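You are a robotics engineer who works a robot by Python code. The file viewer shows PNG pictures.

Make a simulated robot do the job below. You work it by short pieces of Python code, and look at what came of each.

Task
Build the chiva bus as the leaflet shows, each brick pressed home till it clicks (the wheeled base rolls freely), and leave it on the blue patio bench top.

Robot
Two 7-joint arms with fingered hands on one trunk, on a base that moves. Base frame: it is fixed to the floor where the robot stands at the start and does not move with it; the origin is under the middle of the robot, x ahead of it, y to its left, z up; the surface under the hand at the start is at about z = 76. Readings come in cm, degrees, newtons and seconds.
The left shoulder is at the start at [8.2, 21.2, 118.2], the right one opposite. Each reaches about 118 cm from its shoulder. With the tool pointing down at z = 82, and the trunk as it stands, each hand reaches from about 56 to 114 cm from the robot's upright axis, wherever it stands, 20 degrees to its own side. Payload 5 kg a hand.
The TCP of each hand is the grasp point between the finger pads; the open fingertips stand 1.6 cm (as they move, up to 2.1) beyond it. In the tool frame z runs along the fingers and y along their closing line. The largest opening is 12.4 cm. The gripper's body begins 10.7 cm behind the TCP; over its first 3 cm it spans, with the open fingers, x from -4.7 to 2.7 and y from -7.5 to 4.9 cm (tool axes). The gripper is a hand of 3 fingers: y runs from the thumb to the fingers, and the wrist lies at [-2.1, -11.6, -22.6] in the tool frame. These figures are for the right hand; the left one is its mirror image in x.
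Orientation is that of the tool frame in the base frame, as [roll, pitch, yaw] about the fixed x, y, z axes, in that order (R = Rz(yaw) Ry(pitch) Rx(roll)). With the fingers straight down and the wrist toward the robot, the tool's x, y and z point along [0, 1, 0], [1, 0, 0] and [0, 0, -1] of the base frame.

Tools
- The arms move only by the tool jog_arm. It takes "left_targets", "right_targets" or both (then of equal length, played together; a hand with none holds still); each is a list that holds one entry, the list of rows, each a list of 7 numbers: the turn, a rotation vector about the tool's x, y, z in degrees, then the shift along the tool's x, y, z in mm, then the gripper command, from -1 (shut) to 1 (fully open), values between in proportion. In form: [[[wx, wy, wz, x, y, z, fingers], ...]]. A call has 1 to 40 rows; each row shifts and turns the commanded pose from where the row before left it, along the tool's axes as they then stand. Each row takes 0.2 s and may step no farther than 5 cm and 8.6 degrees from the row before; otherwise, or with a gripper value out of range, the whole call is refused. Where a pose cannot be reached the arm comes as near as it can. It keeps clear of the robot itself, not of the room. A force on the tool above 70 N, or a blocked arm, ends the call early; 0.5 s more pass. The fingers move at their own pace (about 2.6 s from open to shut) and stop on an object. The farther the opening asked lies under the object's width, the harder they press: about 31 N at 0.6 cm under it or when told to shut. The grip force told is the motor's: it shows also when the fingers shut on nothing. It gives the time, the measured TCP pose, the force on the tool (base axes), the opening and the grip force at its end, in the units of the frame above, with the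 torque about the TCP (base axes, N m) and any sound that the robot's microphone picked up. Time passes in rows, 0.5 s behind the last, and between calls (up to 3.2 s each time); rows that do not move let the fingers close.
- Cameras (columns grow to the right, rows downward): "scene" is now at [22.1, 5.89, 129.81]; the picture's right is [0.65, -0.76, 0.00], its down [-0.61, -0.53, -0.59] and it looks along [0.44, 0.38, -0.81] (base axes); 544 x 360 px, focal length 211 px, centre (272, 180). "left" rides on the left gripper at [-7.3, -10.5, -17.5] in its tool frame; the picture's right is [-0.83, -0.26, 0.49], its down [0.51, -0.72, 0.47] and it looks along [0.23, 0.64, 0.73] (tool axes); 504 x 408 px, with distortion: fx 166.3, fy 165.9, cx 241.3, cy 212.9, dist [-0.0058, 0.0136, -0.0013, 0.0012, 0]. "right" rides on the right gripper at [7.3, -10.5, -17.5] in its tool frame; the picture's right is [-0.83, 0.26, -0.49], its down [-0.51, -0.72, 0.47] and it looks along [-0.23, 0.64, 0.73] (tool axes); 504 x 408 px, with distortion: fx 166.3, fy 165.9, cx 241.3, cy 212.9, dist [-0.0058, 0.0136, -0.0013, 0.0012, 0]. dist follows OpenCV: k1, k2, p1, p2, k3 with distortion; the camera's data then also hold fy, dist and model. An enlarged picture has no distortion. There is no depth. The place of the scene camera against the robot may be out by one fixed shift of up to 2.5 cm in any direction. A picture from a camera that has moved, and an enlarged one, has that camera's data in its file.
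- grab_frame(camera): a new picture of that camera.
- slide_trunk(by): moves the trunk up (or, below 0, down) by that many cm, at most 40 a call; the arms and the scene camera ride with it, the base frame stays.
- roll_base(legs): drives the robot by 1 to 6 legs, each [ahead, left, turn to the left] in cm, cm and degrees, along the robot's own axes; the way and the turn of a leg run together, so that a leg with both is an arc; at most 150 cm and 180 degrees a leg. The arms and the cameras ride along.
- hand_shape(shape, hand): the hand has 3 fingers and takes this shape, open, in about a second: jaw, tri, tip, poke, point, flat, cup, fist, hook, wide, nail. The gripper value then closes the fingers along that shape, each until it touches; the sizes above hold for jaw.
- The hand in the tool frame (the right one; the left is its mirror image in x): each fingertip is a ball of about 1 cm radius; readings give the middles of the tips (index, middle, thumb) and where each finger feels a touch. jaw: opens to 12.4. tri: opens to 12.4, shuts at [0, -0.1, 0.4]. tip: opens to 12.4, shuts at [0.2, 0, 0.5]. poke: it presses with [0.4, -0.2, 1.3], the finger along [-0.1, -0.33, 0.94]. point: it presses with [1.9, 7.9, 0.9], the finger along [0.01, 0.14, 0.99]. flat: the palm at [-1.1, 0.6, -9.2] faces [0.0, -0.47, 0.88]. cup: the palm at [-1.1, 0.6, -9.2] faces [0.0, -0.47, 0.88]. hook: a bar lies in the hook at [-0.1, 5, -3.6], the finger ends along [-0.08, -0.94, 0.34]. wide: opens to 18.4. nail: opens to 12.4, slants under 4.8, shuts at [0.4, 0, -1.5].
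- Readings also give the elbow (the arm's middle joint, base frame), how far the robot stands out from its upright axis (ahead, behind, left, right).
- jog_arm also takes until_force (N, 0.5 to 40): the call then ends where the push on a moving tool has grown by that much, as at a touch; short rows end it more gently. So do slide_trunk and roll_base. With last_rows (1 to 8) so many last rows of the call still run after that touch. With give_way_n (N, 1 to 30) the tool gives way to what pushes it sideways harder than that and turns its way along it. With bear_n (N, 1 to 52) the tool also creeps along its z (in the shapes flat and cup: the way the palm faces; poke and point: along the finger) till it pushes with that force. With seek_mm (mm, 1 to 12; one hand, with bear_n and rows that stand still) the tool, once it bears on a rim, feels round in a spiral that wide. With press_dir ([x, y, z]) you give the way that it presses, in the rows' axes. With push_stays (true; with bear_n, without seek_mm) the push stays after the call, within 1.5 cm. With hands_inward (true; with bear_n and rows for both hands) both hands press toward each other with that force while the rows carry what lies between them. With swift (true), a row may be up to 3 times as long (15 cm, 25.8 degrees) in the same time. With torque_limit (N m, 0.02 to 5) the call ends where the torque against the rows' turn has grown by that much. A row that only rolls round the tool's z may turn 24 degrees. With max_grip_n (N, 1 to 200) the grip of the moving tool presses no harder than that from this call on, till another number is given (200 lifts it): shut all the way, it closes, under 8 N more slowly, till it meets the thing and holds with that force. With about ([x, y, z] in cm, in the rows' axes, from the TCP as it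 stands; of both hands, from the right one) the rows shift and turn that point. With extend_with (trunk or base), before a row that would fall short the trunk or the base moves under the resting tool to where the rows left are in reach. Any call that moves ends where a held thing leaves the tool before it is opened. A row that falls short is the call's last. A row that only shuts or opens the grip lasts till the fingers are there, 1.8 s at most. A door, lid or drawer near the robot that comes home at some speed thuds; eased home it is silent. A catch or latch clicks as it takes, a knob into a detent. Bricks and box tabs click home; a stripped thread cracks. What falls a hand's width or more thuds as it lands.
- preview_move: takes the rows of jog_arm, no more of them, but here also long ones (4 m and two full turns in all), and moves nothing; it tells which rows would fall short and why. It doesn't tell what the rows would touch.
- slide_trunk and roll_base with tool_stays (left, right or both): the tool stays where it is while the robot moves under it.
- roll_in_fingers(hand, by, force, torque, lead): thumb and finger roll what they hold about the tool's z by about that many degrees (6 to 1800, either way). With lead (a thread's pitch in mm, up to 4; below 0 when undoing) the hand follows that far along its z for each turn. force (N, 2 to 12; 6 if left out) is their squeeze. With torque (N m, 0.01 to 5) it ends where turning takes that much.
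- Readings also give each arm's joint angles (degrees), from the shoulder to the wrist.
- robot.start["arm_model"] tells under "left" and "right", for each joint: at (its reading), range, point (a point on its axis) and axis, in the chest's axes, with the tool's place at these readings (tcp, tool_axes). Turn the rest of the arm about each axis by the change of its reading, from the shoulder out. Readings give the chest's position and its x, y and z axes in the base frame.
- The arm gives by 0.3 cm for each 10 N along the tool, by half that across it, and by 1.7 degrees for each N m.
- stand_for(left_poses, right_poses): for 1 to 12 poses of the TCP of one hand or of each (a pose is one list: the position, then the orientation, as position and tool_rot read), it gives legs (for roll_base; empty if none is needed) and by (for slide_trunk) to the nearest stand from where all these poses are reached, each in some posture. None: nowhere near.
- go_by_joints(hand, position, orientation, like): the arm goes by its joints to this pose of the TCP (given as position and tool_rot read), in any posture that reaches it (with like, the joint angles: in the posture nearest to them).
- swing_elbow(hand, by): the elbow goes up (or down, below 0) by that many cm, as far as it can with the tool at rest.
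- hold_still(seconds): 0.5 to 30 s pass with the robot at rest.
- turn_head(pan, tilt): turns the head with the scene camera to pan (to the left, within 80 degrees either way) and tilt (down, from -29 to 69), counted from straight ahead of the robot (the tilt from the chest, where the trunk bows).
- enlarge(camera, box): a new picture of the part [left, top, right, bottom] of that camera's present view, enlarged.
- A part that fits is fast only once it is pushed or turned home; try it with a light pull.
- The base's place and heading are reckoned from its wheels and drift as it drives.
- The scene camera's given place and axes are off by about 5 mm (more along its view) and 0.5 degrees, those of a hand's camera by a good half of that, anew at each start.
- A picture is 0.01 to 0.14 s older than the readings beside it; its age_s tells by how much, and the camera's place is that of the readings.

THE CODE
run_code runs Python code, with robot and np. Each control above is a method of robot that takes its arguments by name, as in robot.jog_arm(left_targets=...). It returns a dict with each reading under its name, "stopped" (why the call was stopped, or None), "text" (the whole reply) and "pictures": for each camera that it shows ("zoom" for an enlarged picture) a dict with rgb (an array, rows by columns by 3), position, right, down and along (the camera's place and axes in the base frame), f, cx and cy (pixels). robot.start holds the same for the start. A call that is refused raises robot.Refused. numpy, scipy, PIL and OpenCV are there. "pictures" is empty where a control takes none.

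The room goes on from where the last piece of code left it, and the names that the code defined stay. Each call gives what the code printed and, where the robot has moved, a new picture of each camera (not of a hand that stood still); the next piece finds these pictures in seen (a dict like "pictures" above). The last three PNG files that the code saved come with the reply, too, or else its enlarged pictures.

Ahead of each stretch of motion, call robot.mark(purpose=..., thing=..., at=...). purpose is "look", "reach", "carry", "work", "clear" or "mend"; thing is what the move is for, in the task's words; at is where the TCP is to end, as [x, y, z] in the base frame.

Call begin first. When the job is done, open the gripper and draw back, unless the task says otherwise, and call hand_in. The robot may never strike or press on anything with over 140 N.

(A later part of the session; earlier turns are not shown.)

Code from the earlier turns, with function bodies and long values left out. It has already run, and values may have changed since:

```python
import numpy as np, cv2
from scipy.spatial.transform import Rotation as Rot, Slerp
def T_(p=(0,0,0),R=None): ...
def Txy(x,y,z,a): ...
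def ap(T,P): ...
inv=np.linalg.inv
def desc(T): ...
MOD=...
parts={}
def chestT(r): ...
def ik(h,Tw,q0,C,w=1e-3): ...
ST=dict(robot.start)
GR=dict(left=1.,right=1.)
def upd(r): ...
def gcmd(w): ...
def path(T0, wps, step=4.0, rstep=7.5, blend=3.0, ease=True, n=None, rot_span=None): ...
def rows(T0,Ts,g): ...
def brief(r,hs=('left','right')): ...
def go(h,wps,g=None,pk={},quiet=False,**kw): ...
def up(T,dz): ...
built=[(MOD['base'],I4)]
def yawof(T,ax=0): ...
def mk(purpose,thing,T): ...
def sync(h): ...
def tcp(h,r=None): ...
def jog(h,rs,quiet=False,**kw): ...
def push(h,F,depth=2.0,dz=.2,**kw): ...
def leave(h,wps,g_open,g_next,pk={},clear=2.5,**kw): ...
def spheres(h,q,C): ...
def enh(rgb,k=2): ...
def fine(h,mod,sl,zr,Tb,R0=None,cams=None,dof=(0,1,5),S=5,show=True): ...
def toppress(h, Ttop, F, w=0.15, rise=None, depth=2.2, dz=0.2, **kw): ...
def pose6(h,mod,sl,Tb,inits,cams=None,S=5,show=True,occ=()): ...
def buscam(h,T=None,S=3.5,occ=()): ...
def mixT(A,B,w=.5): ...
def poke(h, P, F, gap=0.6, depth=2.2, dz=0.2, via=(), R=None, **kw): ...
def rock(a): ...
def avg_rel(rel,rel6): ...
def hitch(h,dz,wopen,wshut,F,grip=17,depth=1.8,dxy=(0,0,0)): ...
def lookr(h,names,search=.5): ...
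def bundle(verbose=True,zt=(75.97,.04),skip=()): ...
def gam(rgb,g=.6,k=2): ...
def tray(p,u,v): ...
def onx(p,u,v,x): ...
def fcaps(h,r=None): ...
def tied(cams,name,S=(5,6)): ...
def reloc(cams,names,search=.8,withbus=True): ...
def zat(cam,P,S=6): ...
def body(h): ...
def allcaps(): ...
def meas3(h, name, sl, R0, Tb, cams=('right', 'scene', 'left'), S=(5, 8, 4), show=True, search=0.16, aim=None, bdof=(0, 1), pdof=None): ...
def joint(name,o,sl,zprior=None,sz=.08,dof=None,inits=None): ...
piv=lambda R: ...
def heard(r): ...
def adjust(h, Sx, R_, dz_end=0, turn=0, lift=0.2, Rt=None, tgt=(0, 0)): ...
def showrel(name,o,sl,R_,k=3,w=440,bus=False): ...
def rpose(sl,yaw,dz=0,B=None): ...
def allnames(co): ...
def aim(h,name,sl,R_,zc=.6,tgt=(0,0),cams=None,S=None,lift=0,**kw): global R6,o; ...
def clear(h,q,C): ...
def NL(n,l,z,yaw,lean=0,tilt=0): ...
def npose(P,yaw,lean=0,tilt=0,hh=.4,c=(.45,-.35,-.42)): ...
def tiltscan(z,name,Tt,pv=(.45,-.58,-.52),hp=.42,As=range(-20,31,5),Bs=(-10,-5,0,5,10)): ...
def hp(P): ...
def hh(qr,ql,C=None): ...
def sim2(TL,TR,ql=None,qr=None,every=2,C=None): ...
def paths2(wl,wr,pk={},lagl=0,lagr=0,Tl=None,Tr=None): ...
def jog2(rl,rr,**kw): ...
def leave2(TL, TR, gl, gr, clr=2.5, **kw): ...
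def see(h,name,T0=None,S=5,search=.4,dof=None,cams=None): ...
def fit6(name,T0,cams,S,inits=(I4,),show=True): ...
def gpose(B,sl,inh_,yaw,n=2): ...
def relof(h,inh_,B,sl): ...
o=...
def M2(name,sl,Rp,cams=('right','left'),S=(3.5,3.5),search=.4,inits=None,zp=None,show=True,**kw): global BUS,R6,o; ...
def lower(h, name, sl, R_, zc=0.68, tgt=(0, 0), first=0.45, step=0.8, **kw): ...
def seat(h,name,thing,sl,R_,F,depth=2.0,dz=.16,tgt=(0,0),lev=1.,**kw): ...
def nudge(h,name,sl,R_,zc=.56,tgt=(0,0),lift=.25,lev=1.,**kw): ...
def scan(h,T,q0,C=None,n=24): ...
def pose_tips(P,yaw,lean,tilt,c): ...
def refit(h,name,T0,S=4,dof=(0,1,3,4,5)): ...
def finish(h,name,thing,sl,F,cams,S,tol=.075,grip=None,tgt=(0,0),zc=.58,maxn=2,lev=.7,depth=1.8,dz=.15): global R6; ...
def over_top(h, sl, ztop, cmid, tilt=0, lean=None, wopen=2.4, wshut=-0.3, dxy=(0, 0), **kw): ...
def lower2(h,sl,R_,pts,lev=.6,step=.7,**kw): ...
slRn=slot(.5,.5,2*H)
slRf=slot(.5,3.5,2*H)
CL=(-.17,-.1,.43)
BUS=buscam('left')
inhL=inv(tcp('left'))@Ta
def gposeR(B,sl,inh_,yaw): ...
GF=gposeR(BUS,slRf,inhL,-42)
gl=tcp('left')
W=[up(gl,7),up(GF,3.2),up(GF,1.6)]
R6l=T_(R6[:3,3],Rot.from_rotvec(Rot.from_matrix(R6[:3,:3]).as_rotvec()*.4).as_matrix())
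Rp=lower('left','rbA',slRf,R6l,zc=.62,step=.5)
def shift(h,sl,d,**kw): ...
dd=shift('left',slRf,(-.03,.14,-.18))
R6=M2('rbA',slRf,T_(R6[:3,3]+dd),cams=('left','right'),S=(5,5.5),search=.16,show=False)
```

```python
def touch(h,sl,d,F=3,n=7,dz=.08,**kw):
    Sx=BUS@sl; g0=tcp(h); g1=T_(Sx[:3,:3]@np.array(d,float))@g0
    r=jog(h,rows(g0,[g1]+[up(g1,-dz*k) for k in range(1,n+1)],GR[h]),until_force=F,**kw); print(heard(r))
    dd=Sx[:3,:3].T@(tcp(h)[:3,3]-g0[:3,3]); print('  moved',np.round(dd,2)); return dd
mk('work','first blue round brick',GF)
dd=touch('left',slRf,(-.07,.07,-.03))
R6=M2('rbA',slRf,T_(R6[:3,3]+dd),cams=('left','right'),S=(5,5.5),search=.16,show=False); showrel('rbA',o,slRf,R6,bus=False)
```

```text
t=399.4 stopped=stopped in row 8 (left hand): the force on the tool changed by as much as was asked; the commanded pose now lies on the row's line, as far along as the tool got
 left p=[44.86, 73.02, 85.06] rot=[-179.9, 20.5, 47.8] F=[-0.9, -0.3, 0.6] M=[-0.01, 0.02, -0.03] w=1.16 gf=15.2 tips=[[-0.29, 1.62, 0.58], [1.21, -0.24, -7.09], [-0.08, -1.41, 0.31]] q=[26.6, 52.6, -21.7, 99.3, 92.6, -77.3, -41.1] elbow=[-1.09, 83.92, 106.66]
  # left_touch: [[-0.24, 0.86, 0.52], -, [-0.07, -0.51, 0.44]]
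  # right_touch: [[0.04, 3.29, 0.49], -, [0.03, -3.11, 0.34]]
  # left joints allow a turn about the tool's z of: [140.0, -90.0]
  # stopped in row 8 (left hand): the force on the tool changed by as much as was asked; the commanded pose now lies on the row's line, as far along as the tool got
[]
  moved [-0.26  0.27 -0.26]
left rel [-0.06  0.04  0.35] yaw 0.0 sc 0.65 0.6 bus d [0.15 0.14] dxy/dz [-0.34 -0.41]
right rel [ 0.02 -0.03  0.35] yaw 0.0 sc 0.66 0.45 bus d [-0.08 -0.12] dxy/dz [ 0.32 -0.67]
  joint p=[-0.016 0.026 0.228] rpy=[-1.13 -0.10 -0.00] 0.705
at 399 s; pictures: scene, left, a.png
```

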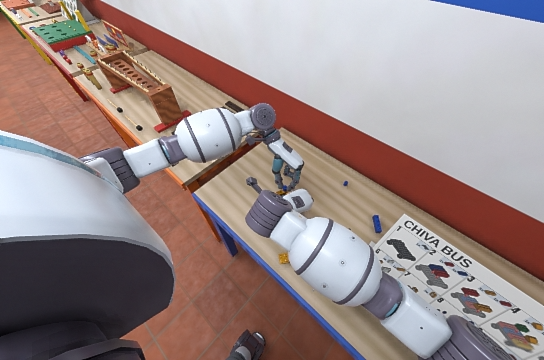

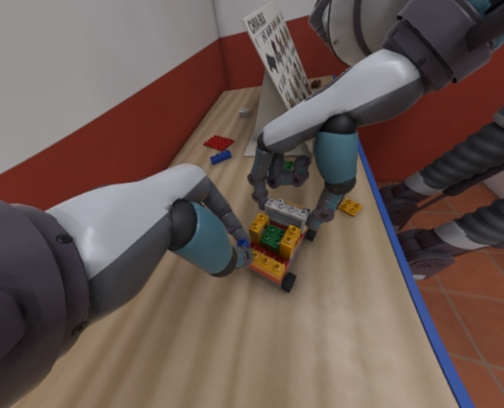

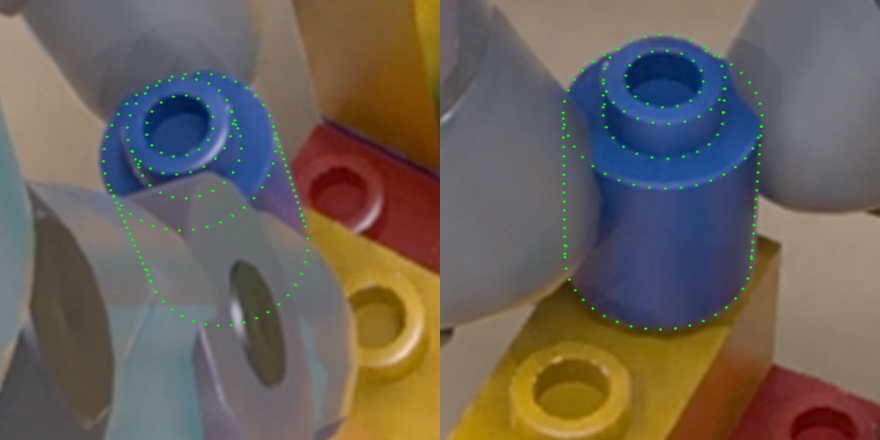

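```python
r=push('left',19,depth=1.4,dz=.13); print(heard(r))
R6=M2('rbA',slRf,T_((0,0,.05)),cams=('left','right'),S=(5,5.5),search=.16,show=False); showrel('rbA',o,slRf,R6,bus=False)
```

```text
t=401.8 stopped=None
 left p=[44.81, 73.18, 84.5] rot=[179.9, 20.5, 47.6] F=[-1.9, -0.6, 17.2] M=[-0.06, 0.03, -0.04] w=1.22 gf=15.0 tips=[[-0.27, 1.53, 0.52], [1.21, -0.24, -7.09], [-0.35, -1.37, 0.26]] q=[26.6, 52.0, -22.0, 98.3, 92.5, -77.2, -41.9] elbow=[-0.79, 84.02, 106.64]
  # left_touch: [[-0.45, 0.87, 0.49], -, [-0.44, -0.71, 0.43]]
  # right_touch: [[0.04, 3.29, 0.53], -, [0.0, -3.0, 0.35]]
  # left joints allow a turn about the tool's z of: [140.0, -90.0]
  # heard: click
['heard: click']
left rel [-0.03 -0.    0.05] yaw 0.0 sc 0.7 0.56 bus d [-0.18 -0.27] dxy/dz [-0.35 -0.41]
right rel [ 0.04 -0.05  0.05] yaw 0.0 sc 0.74 0.45 bus d [-0.25 -0.3 ] dxy/dz [ 0.31 -0.66]
  joint p=[0.004 0.035 -0.057] rpy=[0.23 0.16 0.00] 0.73
at 402 s; pictures: scene, left, a.png
```

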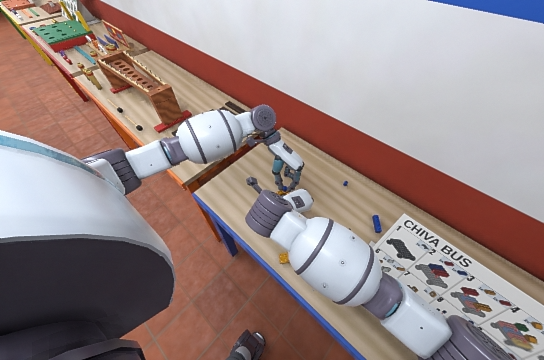

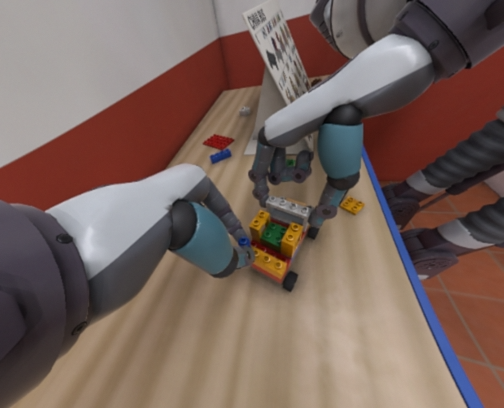

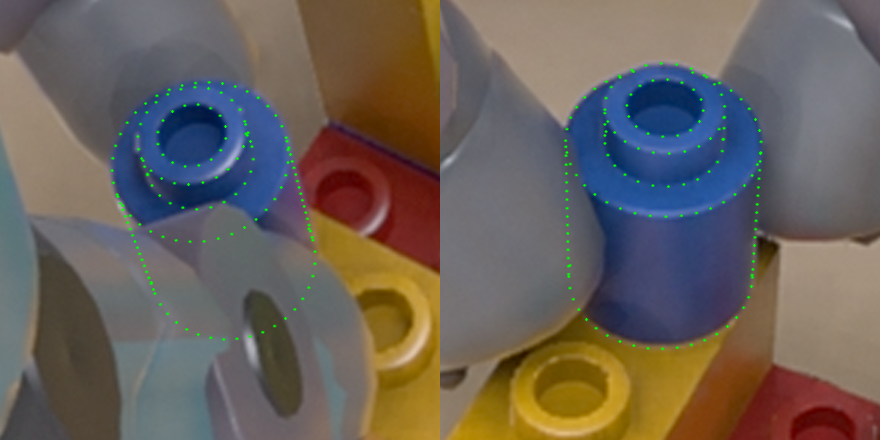

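```python
built.append((MOD[parts['rbA'][0]],slRf))
Tb=see('right','rbB',cams=['right','scene'],S=6)
PB=Tb[:3,3]+[.15,.15,0]
GB=pose_tips(PB+[0,0,1.6],-47,-20,0,CL); gl=tcp('left'); gr=tcp('right')
W=[up(gl,4.5),up(GB,7),GB]
TL=path(gl,W,step=3.5); print(len(TL)); sim2(TL,[gr]*len(TL),every=3)
```

```text
right rbB p=[70.801 67.403 75.971] rpy=[0.00 0.00 -49.49] 0.73 d [-0.24  0.15] | free z: -0.64
scene rbB p=[70.932 67.340 75.971] rpy=[0.00 0.00 -49.49] 0.71 d [-0.11  0.08] | free z: -3.25
13
0 [45. 73. 86.] [42. 64. 84.] e 0.0 0.0 [(18.3, 'bench/hand'), (7.6, 'leaflet/el'), (6.2, 'hand/hand')]
3 [52. 72. 88.] [42. 64. 84.] e 0.0 0.0 [(18.0, 'back wall/wr'), (7.4, 'leaflet/el'), (8.2, 'cam/fa')]
6 [62. 70. 86.] [42. 64. 84.] e 0.0 0.0 [(9.2, 'back wall/wr'), (7.2, 'leaflet/el'), (7.2, 'cam/fa')]
9 [71. 68. 84.] [42. 64. 84.] e 0.0 0.0 [(1.4, 'back wall/wr'), (6.9, 'leaflet/el'), (1.7, 'cam/el')]
12 [71. 68. 78.] [42. 64. 84.] e 0.0 0.0 [(1.1, 'back wall/wr'), (6.5, 'leaflet/el'), (-1.0, 'cam/el')]
worst [(1.0, 'back wall/wr'), (6.5, 'leaflet/el'), (-1.0, 'cam/el')] [ 57.  23. -37.  54.  81. -80. -55.] [  60.    6.  -92.  109.    7. -105.  122.]
at 402 s; pictures: right_m.png, scene_m.png
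```

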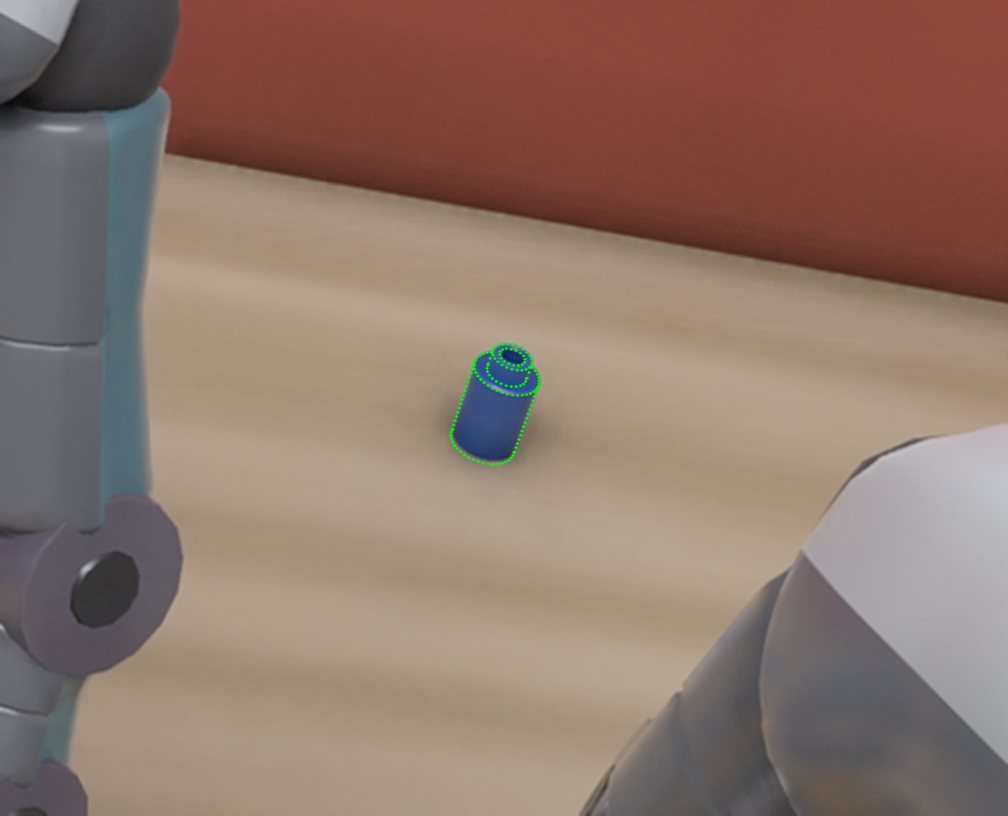

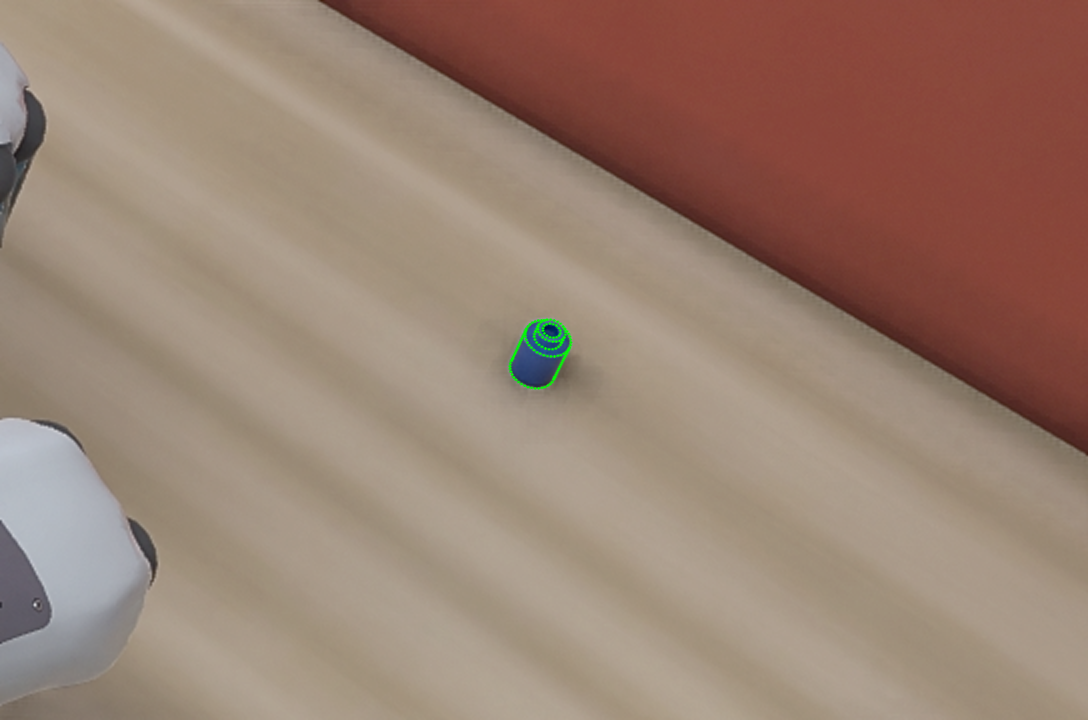

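```python
C=chestT(ST); qr=np.array(ST['right_joint angles']); ql0=np.array(ST['left_joint angles'])
def runq(h,Ts,q,other=None):
    w=[(99,''),(99,'')]; em=0
    for T in Ts:
        q,e,_=ik(h,T,q,C); em=max(em,e); c=[clear(h,q,C),(hh(other,q,C) if h=='left' else hh(q,other,C)) if other is not None else (99,'')]; w=[min(a,b) for a,b in zip(w,c)]
    return q,round(float(em),2),w
for yaw in(-47,-25,0,20,40):
  for lean in(-20,-8,0):
    GB=pose_tips(PB+[0,0,1.6],yaw,lean,0,CL); TL=path(gl,[up(gl,4.5),up(GB,7),GB],step=3.5)
    q,e,w=runq('left',TL,ql0,qr); print(yaw,lean,np.round(q),e,w,np.round(spheres('left',q,C)[3][3]))
```

```text
-47 -20 [ 57.  23. -37.  54.  81. -80. -55.] 0.0 [(1.0, 'back wall/wr'), (-1.1, 'cam/el')] [ 28.  73. 105.]
-47 -8 [ 52.  27. -37.  67.  75. -73. -53.] 0.0 [(4.9, 'back wall/wr'), (1.5, 'cam/fa')] [ 23.  75. 103.]
-47 0 [ 49.  28. -37.  74.  70. -67. -52.] 0.0 [(6.5, 'back wall/hand'), (1.5, 'cam/fa')] [ 21.  75. 102.]
-25 -20 [ 49.  27. -33.  68.  75. -68. -32.] 0.0 [(3.8, 'back wall/hand'), (2.0, 'cam/fa')] [ 21.  75. 102.]
-25 -8 [ 46.  29. -34.  77.  64. -63. -28.] 0.0 [(5.1, 'back wall/hand'), (2.0, 'cam/fa')] [ 19.  75. 101.]
-25 0 [ 44.  30. -35.  83.  55. -60. -25.] 0.0 [(5.9, 'back wall/hand'), (1.8, 'cam/fa')] [ 17.  75. 100.]
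0 -20 [ 40.  29. -29.  81.  58. -57.  -1.] 0.0 [(4.6, 'back wall/hand'), (2.3, 'cam/fa')] [15. 74. 99.]
0 -8 [ 40.  29. -32.  87.  42. -59.   5.] 0.0 [(5.2, 'back wall/hand'), (0.2, 'cam/fa')] [15. 74. 98.]
0 0 [ 39.  28. -33.  89.  32. -61.   8.] 0.0 [(5.7, 'back wall/hand'), (-1.3, 'cam/fa')] [15. 73. 98.]
20 -20 [ 34.  27. -25.  89.  36. -56.  26.] 0.0 [(5.6, 'back wall/hand'), (-0.3, 'cam/fa')] [13. 71. 96.]
20 -8 [ 36.  26. -29.  91.  23. -63.  29.] 0.0 [(5.6, 'back wall/hand'), (-2.4, 'cam/fa')] [14. 71. 96.]
20 0 [ 37.  25. -32.  92.  15. -67.  30.] 0.0 [(5.6, 'back wall/hand'), (-3.8, 'hand/fa')] [16. 70. 96.]
40 -20 [ 30.  21. -22.  94.  14. -61.  49.] 0.0 [(6.3, 'back wall/hand'), (-5.0, 'hand/fa')] [12. 67. 93.]
40 -8 [ 34.  21. -28.  93.   7. -71.  50.] 0.0 [(6.0, 'back wall/hand'), (-6.1, 'hand/fa')] [15. 67. 94.]
40 0 [ 37.  21. -33.  92.   2. -77.  50.] 0.0 [(5.8, 'back wall/hand'), (-6.0, 'hand/fa')] [17. 68. 95.]
at 402 s; pictures: none, as the robot has not moved
```

```python
def swivel(h,T,q,dz,C=None):
    # posture with the elbow dz higher, tool fixed
    C=chestT(ST) if C is None else C
    from scipy.optimize import least_squares
    q=np.array(q,float); z0=spheres(h,q,C)[3][3][2]
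    def f(x):
        _,_,Tt,pts=spheres(h,x,C); D=inv(T)@Tt
        return np.r_[D[:3,3]*3,Rot.from_matrix(D[:3,:3]).as_rotvec()*100,pts[3][2]-z0-dz]
    rg=np.array(robot.start['arm_model'][h]['range'],float)
    s=least_squares(f,np.clip(q,rg[:,0]+.01,rg[:,1]-.01),bounds=(rg[:,0],rg[:,1])); return s.x,float(np.abs(s.fun).max())
g1=up(gl,4.5); q1,_,_=ik('left',g1,ql0,C)
for dz in(0,6,10,14):
  qs,e=swivel('left',g1,q1,dz); print('dz',dz,np.round(qs),round(e,2),np.round(spheres('left',qs,C)[3][3]))
  for yaw,lean in((-30,-10),(-15,-15),(0,-15)):
    GB=pose_tips(PB+[0,0,1.6],yaw,lean,0,CL); TL=path(g1,[up(GB,7),GB],step=3.5)
    q,e,w=runq('left',TL,qs,qr); print('   ',yaw,lean,np.round(q),e,w,np.round(spheres('left',q,C)[3][3]))
```

```text
dz 0 [ 28.  54. -21. 102.  94. -79. -38.] 0.0 [ -1.  85. 108.]
    -30 -10 [ 48.  28. -35.  74.  69. -65. -35.] 0.0 [(4.8, 'back wall/hand'), (1.8, 'cam/fa')] [ 20.  75. 101.]
    -15 -15 [ 44.  29. -32.  77.  64. -61. -18.] 0.0 [(4.5, 'back wall/hand'), (2.6, 'cam/fa')] [ 18.  75. 100.]
    0 -15 [ 40.  29. -30.  84.  51. -57.   2.] 0.0 [(4.9, 'back wall/hand'), (1.5, 'cam/fa')] [15. 74. 99.]
dz 6 [ 36.  62. -35. 102. 102. -70. -40.] 0.0 [ -1.  88. 114.]
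    -30 -10 [ 52.  33. -46.  74.  76. -59. -32.] 0.0 [(4.8, 'back wall/hand'), (4.1, 'cam/fa')] [ 20.  78. 105.]
    -15 -15 [ 50.  35. -45.  77.  71. -54. -14.] 0.0 [(4.5, 'back wall/hand'), (4.8, 'cam/fa')] [ 18.  79. 104.]
    0 -15 [ 46.  36. -43.  84.  57. -50.   8.] 0.0 [(4.9, 'back wall/hand'), (3.4, 'cam/fa')] [ 15.  79. 103.]
dz 10 [ 45.  66. -48. 102. 107. -64. -41.] 0.0 [ -0.  90. 118.]
    -30 -10 [ 57.  36. -56.  74.  83. -53. -31.] 0.0 [(4.8, 'back wall/hand'), (6.1, 'cam/fa')] [ 21.  81. 108.]
    -15 -15 [ 55.  38. -56.  77.  77. -48. -12.] 0.0 [(4.5, 'back wall/hand'), (6.5, 'cam/fa')] [ 19.  81. 107.]
    0 -15 [ 52.  40. -55.  84.  60. -44.  13.] 0.0 [(4.9, 'back wall/hand'), (5.0, 'cam/fa')] [ 16.  82. 106.]
dz 14 [ 57.  69. -65. 102. 113. -58. -44.] 0.0 [  1.  91. 122.]
    -30 -10 [ 65.  39. -70.  74.  91. -46. -30.] 0.0 [(4.8, 'back wall/hand'), (7.5, 'hand/hand')] [ 22.  83. 112.]
    -15 -15 [ 64.  42. -71.  77.  85. -40. -11.] 0.0 [(4.5, 'back wall/hand'), (7.6, 'hand/hand')] [ 20.  84. 112.]
    0 -15 [ 61.  44. -70.  84.  65. -37.  19.] 0.0 [(4.9, 'back wall/hand'), (6.8, 'cam/fa')] [ 18.  84. 111.]
at 402 s; pictures: none, as the robot has not moved
```

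```python
gl=tcp('left'); g1=T_((1.5,0,0))@up(gl,5)
mk('clear','first blue round brick',g1)
r=leave('left',[up(gl,3),g1],gcmd(2.3),gcmd(3.2),pk=dict(step=2,blend=1))
GB=pose_tips(PB+[0,0,1.6],-22,-15,0,CL)
mk('reach','second blue round brick',GB)
r=upd(robot.swing_elbow(hand='left',by=10)); sync('left'); brief(r,('left',))
C=chestT(ST); qr=np.array(ST['right_joint angles']); TL=path(tcp('left'),[up(GB,7),up(GB,.6)],step=3.5)
print(runq('left',TL,np.array(ST['left_joint angles']),qr))
BUS=buscam('left')
```

```text
t=404.5 stopped=None
 left p=[46.3, 73.09, 89.56] rot=[-179.7, 20.5, 47.9] F=[0.3, -0.2, -0.4] M=[0.03, 0.01, 0.02] w=3.33 gf=0.1 tips=[[-0.09, 2.58, 0.52], [1.35, -0.43, -5.75], [0.05, -2.7, 0.38]] q=[30.3, 52.9, -21.5, 100.9, 93.5, -80.0, -37.3] elbow=[0.47, 84.96, 107.44]
  # right_touch: [[-0.05, 3.26, 0.49], -, [-0.08, -3.15, 0.39]]
  # left joints allow a turn about the tool's z of: [150.0, -190.0]
t=406.0 stopped=None
 left p=[46.29, 73.13, 89.55] rot=[-179.7, 20.5, 47.9] F=[0.2, -0.9, -0.2] M=[0.01, -0.01, -0.01] w=3.33 gf=0.0 tips=[[-0.09, 2.58, 0.52], [1.35, -0.43, -5.75], [0.05, -2.7, 0.38]] q=[46.9, 65.1, -49.2, 100.9, 106.5, -64.4, -40.2] elbow=[0.7, 90.38, 117.8]
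  # right_touch: [[-0.03, 3.31, 0.56], -, [0.02, -2.96, 0.32]]
(array([ 56.85958543,  37.81800084, -56.24757628,  75.05909678,
        83.21450426, -51.32123194, -21.78886368]), 0.0, [(4.3, 'back wall/hand'), (6.8, 'cam/fa')])
bus left p=[41.948 67.128 79.174] rpy=[0.00 0.00 -90.93] 0.64
at 406 s; pictures: scene, left, 1412_zoom.png
```

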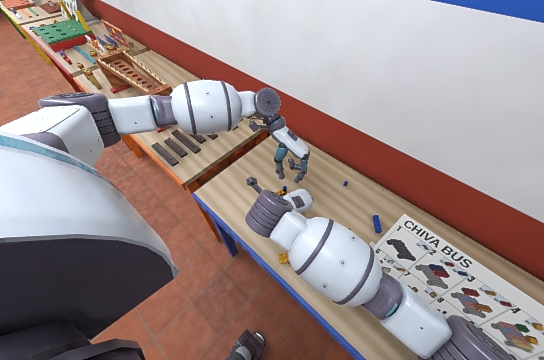

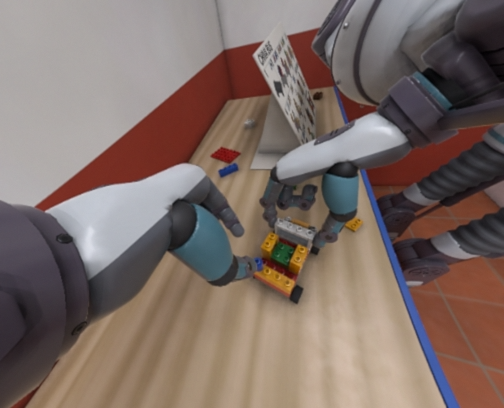

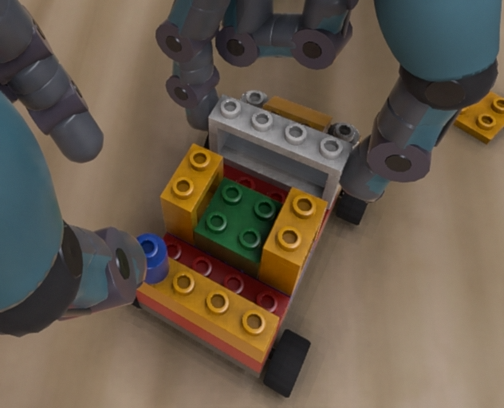

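```python
Tb2=see('left','rbB',T0=Tb,cams=['left'],S=6); 
r=go('left',[up(GB,7),up(GB,.5)],pk=dict(step=3.5),until_force=8) if False else go('left',[up(GB,7),up(GB,.5)],pk=dict(step=3.5))
print(clear('left',ST['left_joint angles'],chestT(ST)),hh(ST['right_joint angles'],ST['left_joint angles']))
Tb=see('left','rbB',T0=Tb,cams=['left','right'],S=5)
g=tcp('left'); print('rb in tool',ap(inv(g),Tb[:3,3]+[0,0,1.6]))
```

```text
left rbB hidden
t=408.8 stopped=None
 left p=[71.46, 67.46, 78.25] rot=[179.9, 14.8, 68.1] F=[0.2, 0.8, 0.7] M=[0.01, -0.03, -0.02] w=3.33 gf=0.1 tips=[[-0.09, 2.58, 0.52], [1.35, -0.43, -5.75], [0.05, -2.7, 0.38]] q=[56.8, 37.5, -56.7, 74.8, 82.9, -50.6, -21.6] elbow=[20.12, 81.49, 108.0]
  # right_touch: [[0.04, 3.29, 0.57], -, [-0.04, -3.02, 0.26]]
  # left joints allow a turn about the tool's z of: [80.0, -100.0]
(4.3, 'back wall/hand') (6.5, 'cam/fa')
left rbB p=[71.082 67.638 75.971] rpy=[0.00 0.00 -49.49] 0.61 d [0.28 0.23] | free z: 0.42
right rbB p=[70.997 67.406 75.971] rpy=[0.00 0.00 -49.49] 0.58 d [0.2 0. ] | free z: -1.90
rb in tool [ 0.08342826 -0.37255289  0.75986805]
at 409 s; pictures: scene, left, left_m.png, right_m.png
```

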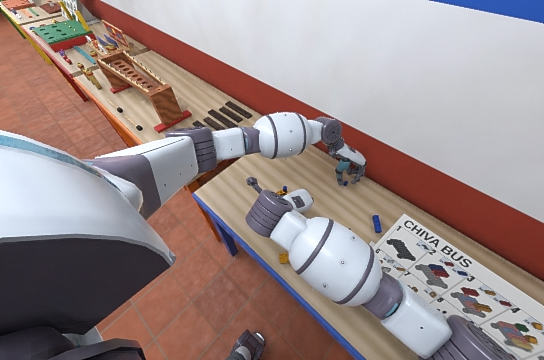

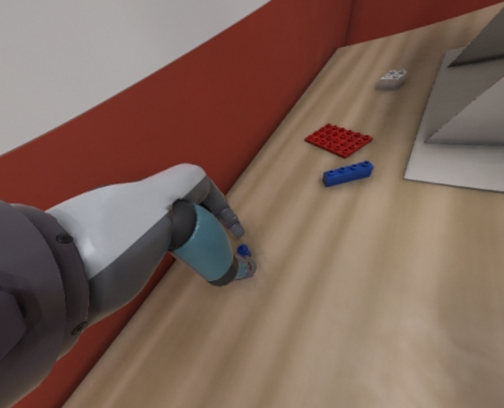

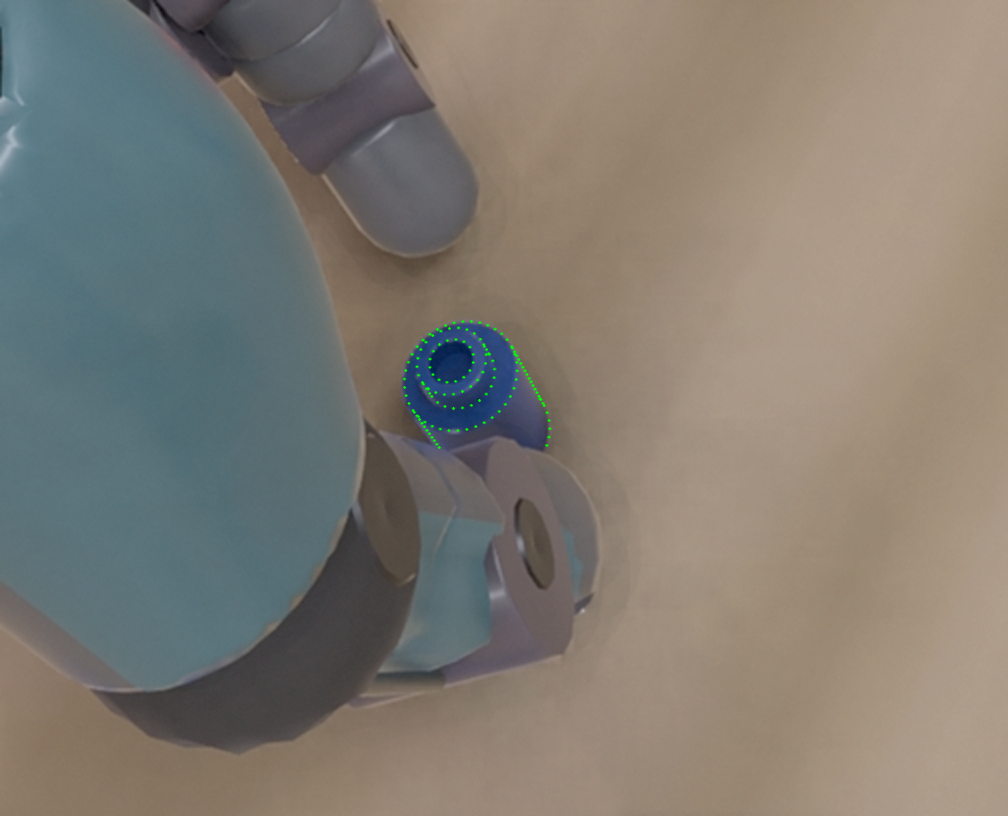

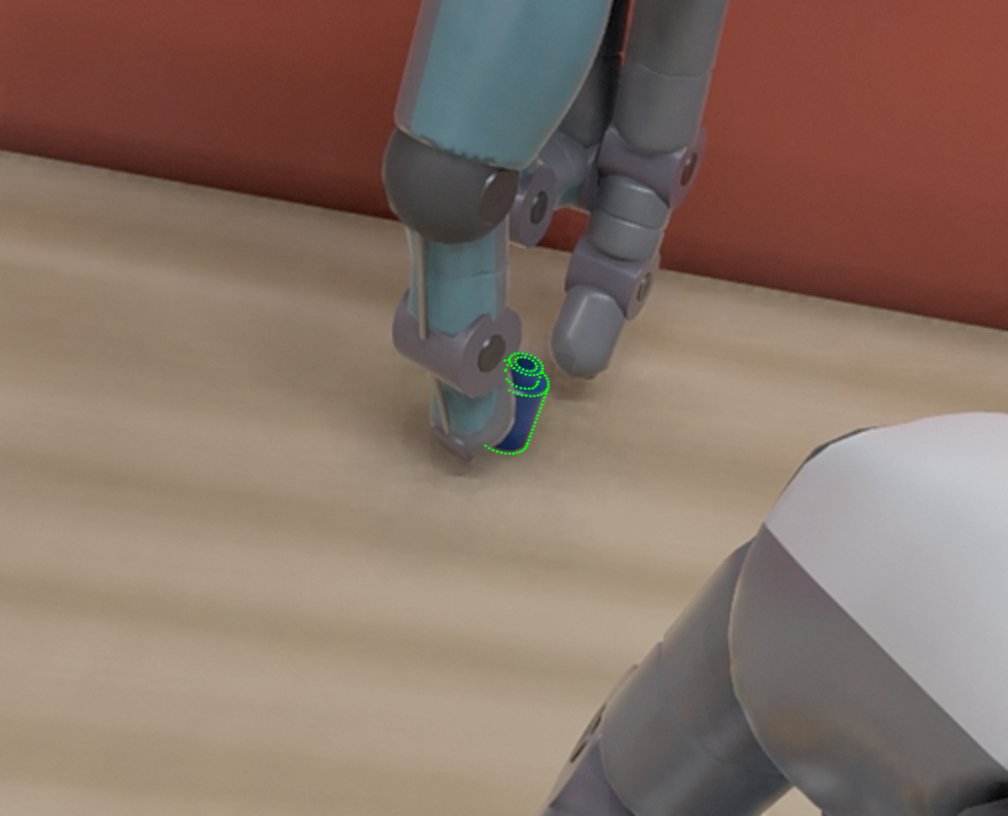

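```python
gl=tcp('left'); g1=gl@T_(ap(inv(gl),Tb[:3,3]+[0,0,1.58])-np.array([-.17,.03,.43]))
r=jog('left',rows(gl,[g1],GR['left'])+[[0,0,0,0,0,0,gcmd(.1)]]*2,max_grip_n=15)
Tb=see('left','rbB',T0=Tb,cams=['left'],S=5)
inhL=inv(tcp('left'))@Tb; print(desc(inhL), ap(inhL,np.array([0,0,1.58])))
GNr=gposeR(BUS,slRn,inhL,-47); gl=tcp('left')
W=[up(gl,6),T_((9,2,0))@up(GNr,5.5),up(GNr,4.5),up(GNr,1.6)]; TL=path(gl,W,step=3,blend=2)
C=chestT(ST); print(len(TL),runq('left',TL,np.array(ST['left_joint angles']),np.array(ST['right_joint angles'])))
print(np.round([(inv(BUS)@T@inhL)[:3,3] for T in TL],1))
```

```text
t=411.1 stopped=None
 left p=[70.9, 67.95, 77.93] rot=[179.9, 14.8, 68.1] F=[0.3, -0.5, 1.4] M=[-0.02, 0.0, 0.03] w=1.31 gf=15.0 tips=[[-0.26, 1.56, 0.47], [1.3, -0.54, -6.66], [-0.01, -1.41, 0.31]] q=[56.5, 37.8, -56.5, 74.6, 83.3, -50.6, -22.3] elbow=[19.47, 81.23, 107.74]
  # left_touch: [[-0.32, 0.87, 0.47], -, [-0.23, -0.61, 0.37]]
  # right_touch: [[0.07, 3.34, 0.5], -, [-0.02, -2.94, 0.28]]
  # left joints allow a turn about the tool's z of: [80.0, -100.0]
left rbB p=[70.861 67.524 75.971] rpy=[0.00 0.00 -49.49] 0.61 d [-0.22 -0.11] | free z: -0.21
p=[0.077 0.160 2.012] rpy=[-166.73 -6.92 116.76] [-0.33000824  0.16249426  0.48500293]
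16 (array([ 40.35021369,  72.42785055, -50.58582887, 107.34628568,
       107.01168735, -56.73915844, -49.42822902]), 0.0, [(4.5, 'back wall/hand'), (5.5, 'hand/hand')])
[[-0.9 28.9 -1.7]
 [-0.9 28.9  1.2]
 [-1.2 27.7  3.1]
 [-2.1 25.   3.9]
 [-2.9 22.3  4.7]
 [-3.7 19.6  5.5]
 [-4.6 16.9  6.3]
 [-5.4 14.2  7.1]
 [-6.2 11.5  7.9]
 [-7.1  8.8  8.7]
 [-7.5  6.1  9.2]
 [-7.   3.2  9. ]
 [-6.3  0.4  8.7]
 [-5.7 -2.   8. ]
 [-5.6 -2.4  6.3]
 [-5.6 -2.4  5.4]]
at 411 s; pictures: scene, left, left_m.png
```

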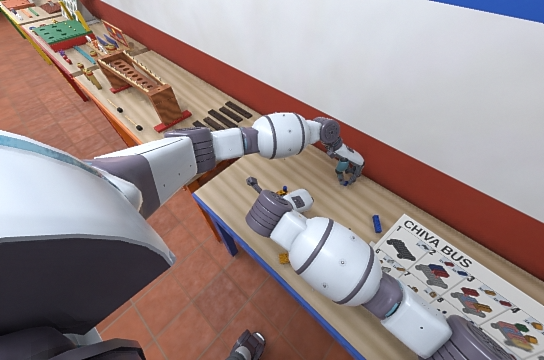

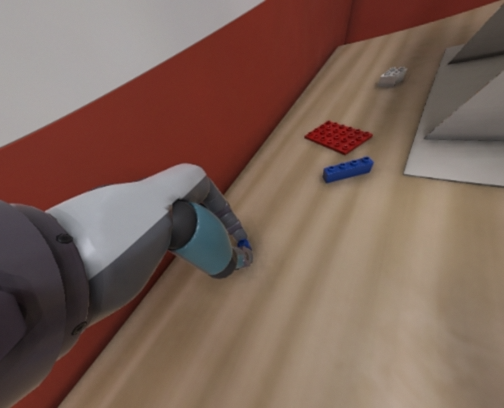

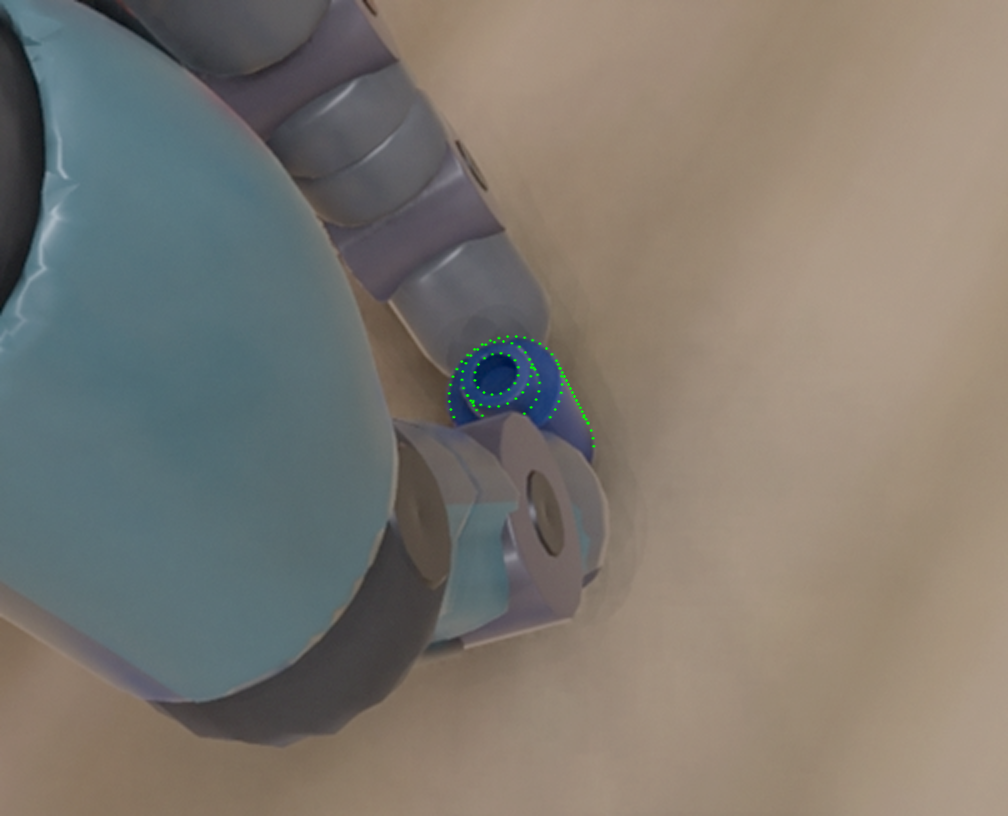

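```python
mk('carry','second blue round brick',GNr)
r=jog('left',rows(gl,TL,GR['left']))
BUS=buscam('left')
Rp=inv(BUS@slRn)@tcp('left')@inhL; Rp=T_(Rp[:3,3]); print(desc(Rp))
R6=M2('rbB',slRn,Rp,cams=('left','right'),S=(4.5,4.5),search=.32)
```

```text
t=414.7 stopped=None
 left p=[40.0, 73.16, 86.5] rot=[179.9, 14.8, 43.2] F=[-0.4, -0.3, -0.1] M=[-0.02, 0.01, 0.0] w=1.31 gf=14.3 tips=[[-0.26, 1.56, 0.47], [1.36, -0.25, -7.14], [-0.01, -1.41, 0.31]] q=[39.3, 72.2, -49.3, 107.5, 106.4, -56.7, -48.9] elbow=[-4.59, 90.87, 120.63]
  # left_touch: [[-0.34, 0.85, 0.51], -, [-0.23, -0.71, 0.41]]
  # right_touch: [[-0.01, 3.29, 0.48], -, [-0.03, -3.11, 0.33]]
  # left joints allow a turn about the tool's z of: [150.0, -130.0]
bus left p=[42.016 67.226 79.174] rpy=[0.00 0.00 -91.19] 0.5
p=[0.008 0.007 1.553] rpy=[0.00 0.00 0.00]
left rel [ 0.01 -0.    1.55] yaw 0.0 sc 0.69 0.56 bus d [0.   0.01] dxy/dz [-0.31 -0.45]
right rel [-0.01 -0.02  1.55] yaw 0.0 sc 0.64 0.55 bus d [-0.03 -0.16] dxy/dz [ 0.34 -0.45]
  joint p=[-0.048 -0.054 1.580] rpy=[-0.81 1.37 0.00] 0.715
at 415 s; pictures: scene, left, left_m.png, right_m.png
```

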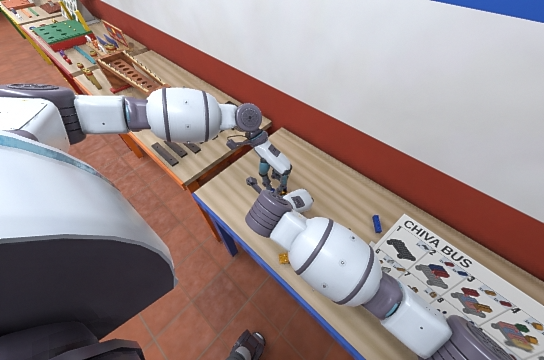

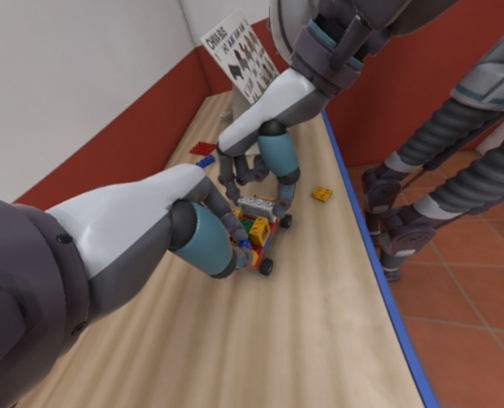

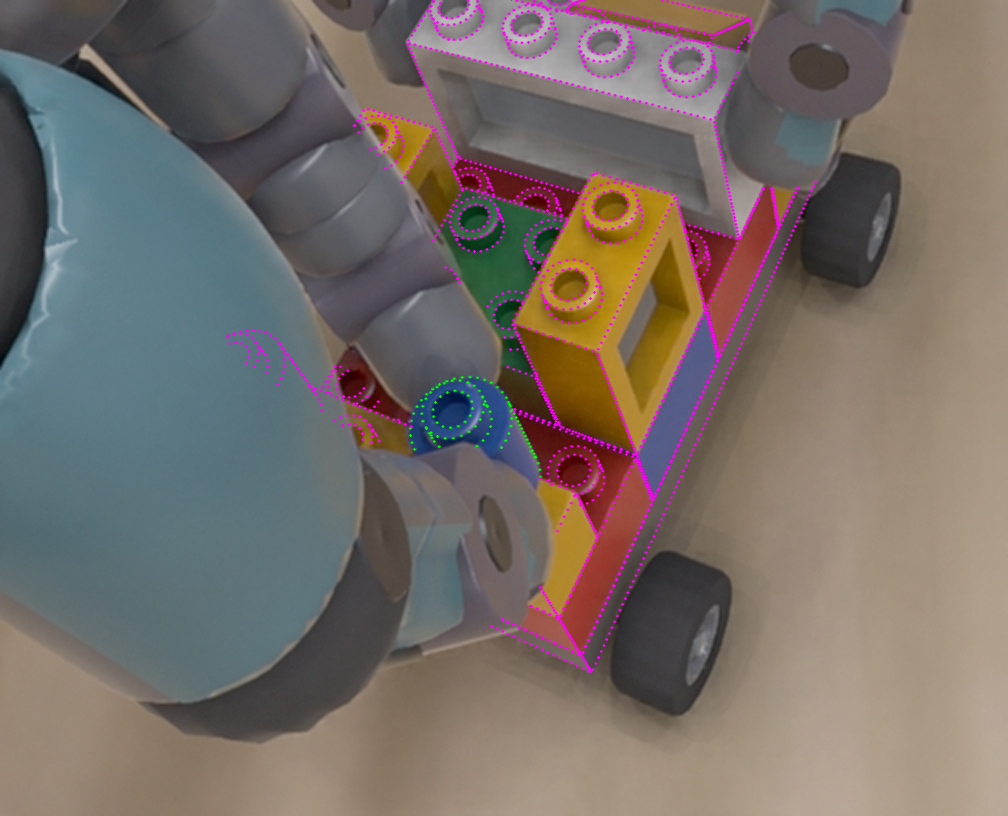

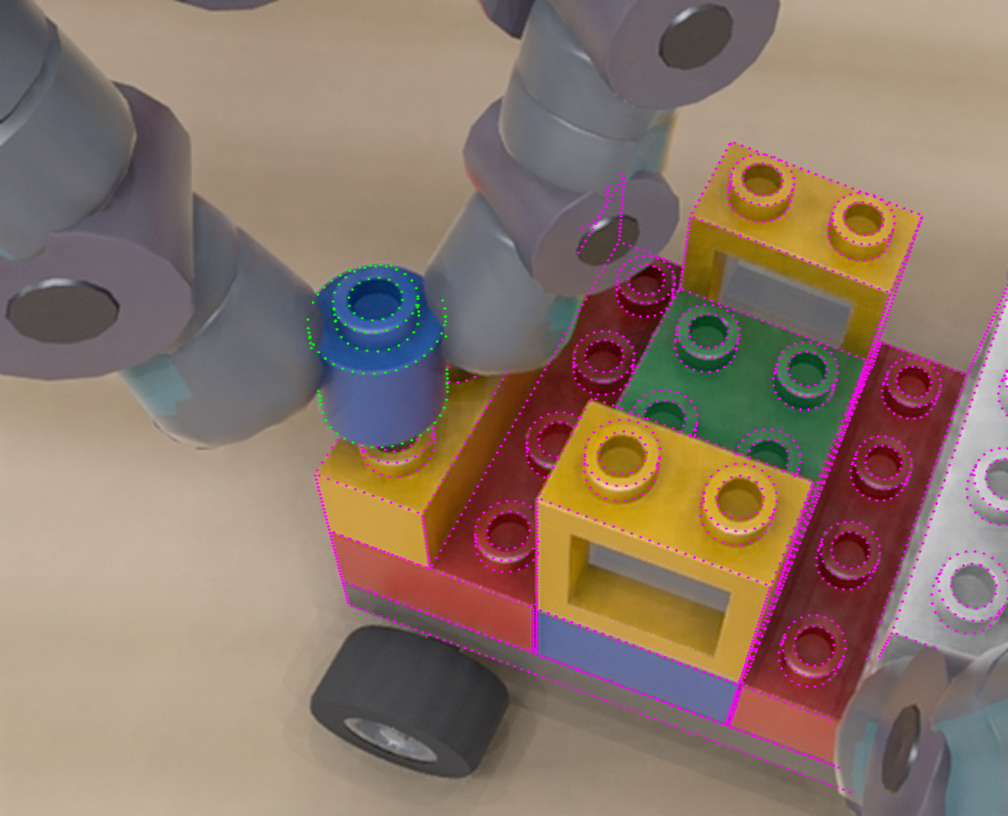

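```python
Sx=BUS@slRn; g0=tcp('left'); d=np.array([.02,.04,-.98])
Ts=[T_(Sx[:3,:3]@(d*[min(1,2*s),min(1,2*s),s]))@g0 for s in(.4,.75,.93,1)]
r=jog('left',rows(g0,Ts,GR['left']))
R6=M2('rbB',slRn,T_((0,0,.6)),cams=('left','right'),S=(4.5,5.5),search=.16,show=False); showrel('rbB',o,slRn,R6,bus=False)
```

```text
t=415.7 stopped=None
 left p=[39.99, 73.13, 85.63] rot=[179.9, 14.8, 43.2] F=[-0.2, -0.1, -0.4] M=[0.02, 0.0, 0.02] w=1.31 gf=15.3 tips=[[-0.26, 1.56, 0.47], [1.36, -0.25, -7.14], [-0.01, -1.41, 0.31]] q=[38.9, 71.6, -49.5, 106.8, 106.1, -56.4, -49.5] elbow=[-4.57, 90.76, 120.44]
  # left_touch: [[-0.37, 0.93, 0.44], -, [-0.23, -0.76, 0.38]]
  # right_touch: [[0.0, 3.39, 0.54], -, [0.0, -3.09, 0.32]]
  # left joints allow a turn about the tool's z of: [150.0, -120.0]
left rel [0.   0.02 0.6 ] yaw 0.0 sc 0.7 0.55 bus d [0.03 0.05] dxy/dz [-0.31 -0.45]
right rel [-0.05  0.    0.6 ] yaw 0.0 sc 0.63 0.49 bus d [-0.03 -0.16] dxy/dz [ 0.32 -0.43]
  joint p=[-0.056 -0.060 0.666] rpy=[-1.25 1.13 -0.00] 0.72
at 416 s; pictures: scene, left, a.png
```

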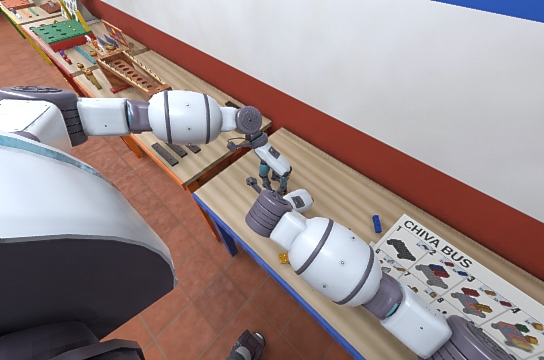

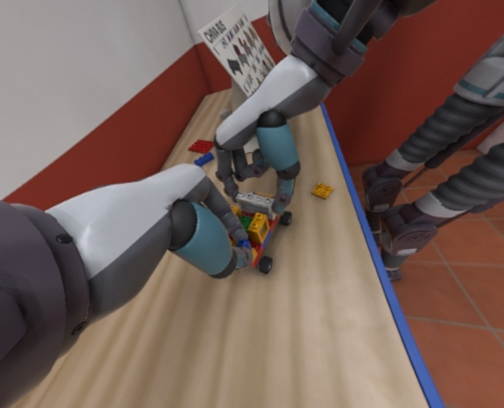

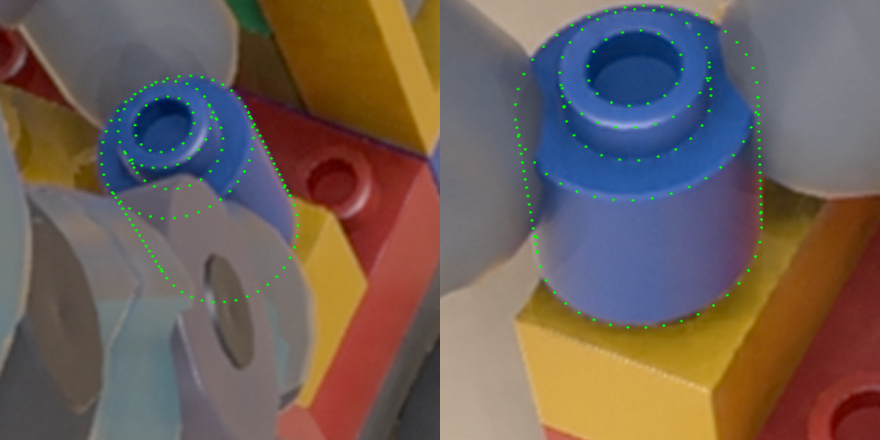

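```python
mk('work','second blue round brick',GNr)
Sx=BUS@slRn; g0=tcp('left'); g1=T_(Sx[:3,:3]@np.array([.045,.045,-.08]))@g0
Ts=[g1,up(g1,-.1),up(g1,-.2)]+[up(g1,-.2-.13*k) for k in range(1,13)]
r=jog('left',rows(g0,Ts,GR['left']),until_force=18); print(heard(r))
R6=M2('rbB',slRn,T_((0,0,.05)),cams=('left','right'),S=(4.5,5.5),search=.16,show=False); showrel('rbB',o,slRn,R6,bus=False)
```

```text
t=419.2 stopped=stopped in row 15 (left hand): the force on the tool changed by as much as was asked; the commanded pose now lies on the row's line, as far along as the tool got
 left p=[40.05, 73.12, 84.71] rot=[179.9, 14.7, 43.2] F=[1.3, -0.3, 2.1] M=[-0.03, 0.0, 0.06] w=1.38 gf=14.7 tips=[[-0.41, 1.46, 0.49], [1.36, -0.25, -7.14], [-0.11, -1.49, 0.29]] q=[39.6, 71.3, -51.0, 106.1, 106.1, -55.7, -50.1] elbow=[-4.13, 90.4, 120.01]
  # left_touch: [[-0.41, 0.8, 0.56], -, [-0.28, -0.73, 0.3]]
  # right_touch: [[-0.05, 3.37, 0.52], -, [-0.02, -3.16, 0.3]]
  # left joints allow a turn about the tool's z of: [150.0, -120.0]
  # heard: click
  # stopped in row 15 (left hand): the force on the tool changed by as much as was asked; the commanded pose now lies on the row's line, as far along as the tool got
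['heard: click']
left rel [ 0.01 -0.04  0.05] yaw 0.0 sc 0.71 0.49 bus d [-0.16 -0.12] dxy/dz [-0.31 -0.45]
right rel [ 0.02 -0.05  0.05] yaw 0.0 sc 0.7 0.48 bus d [-0.08 -0.26] dxy/dz [ 0.31 -0.42]
  joint p=[-0.003 -0.025 0.038] rpy=[0.49 0.50 -0.00] 0.727
at 419 s; pictures: scene, left, a.png
```

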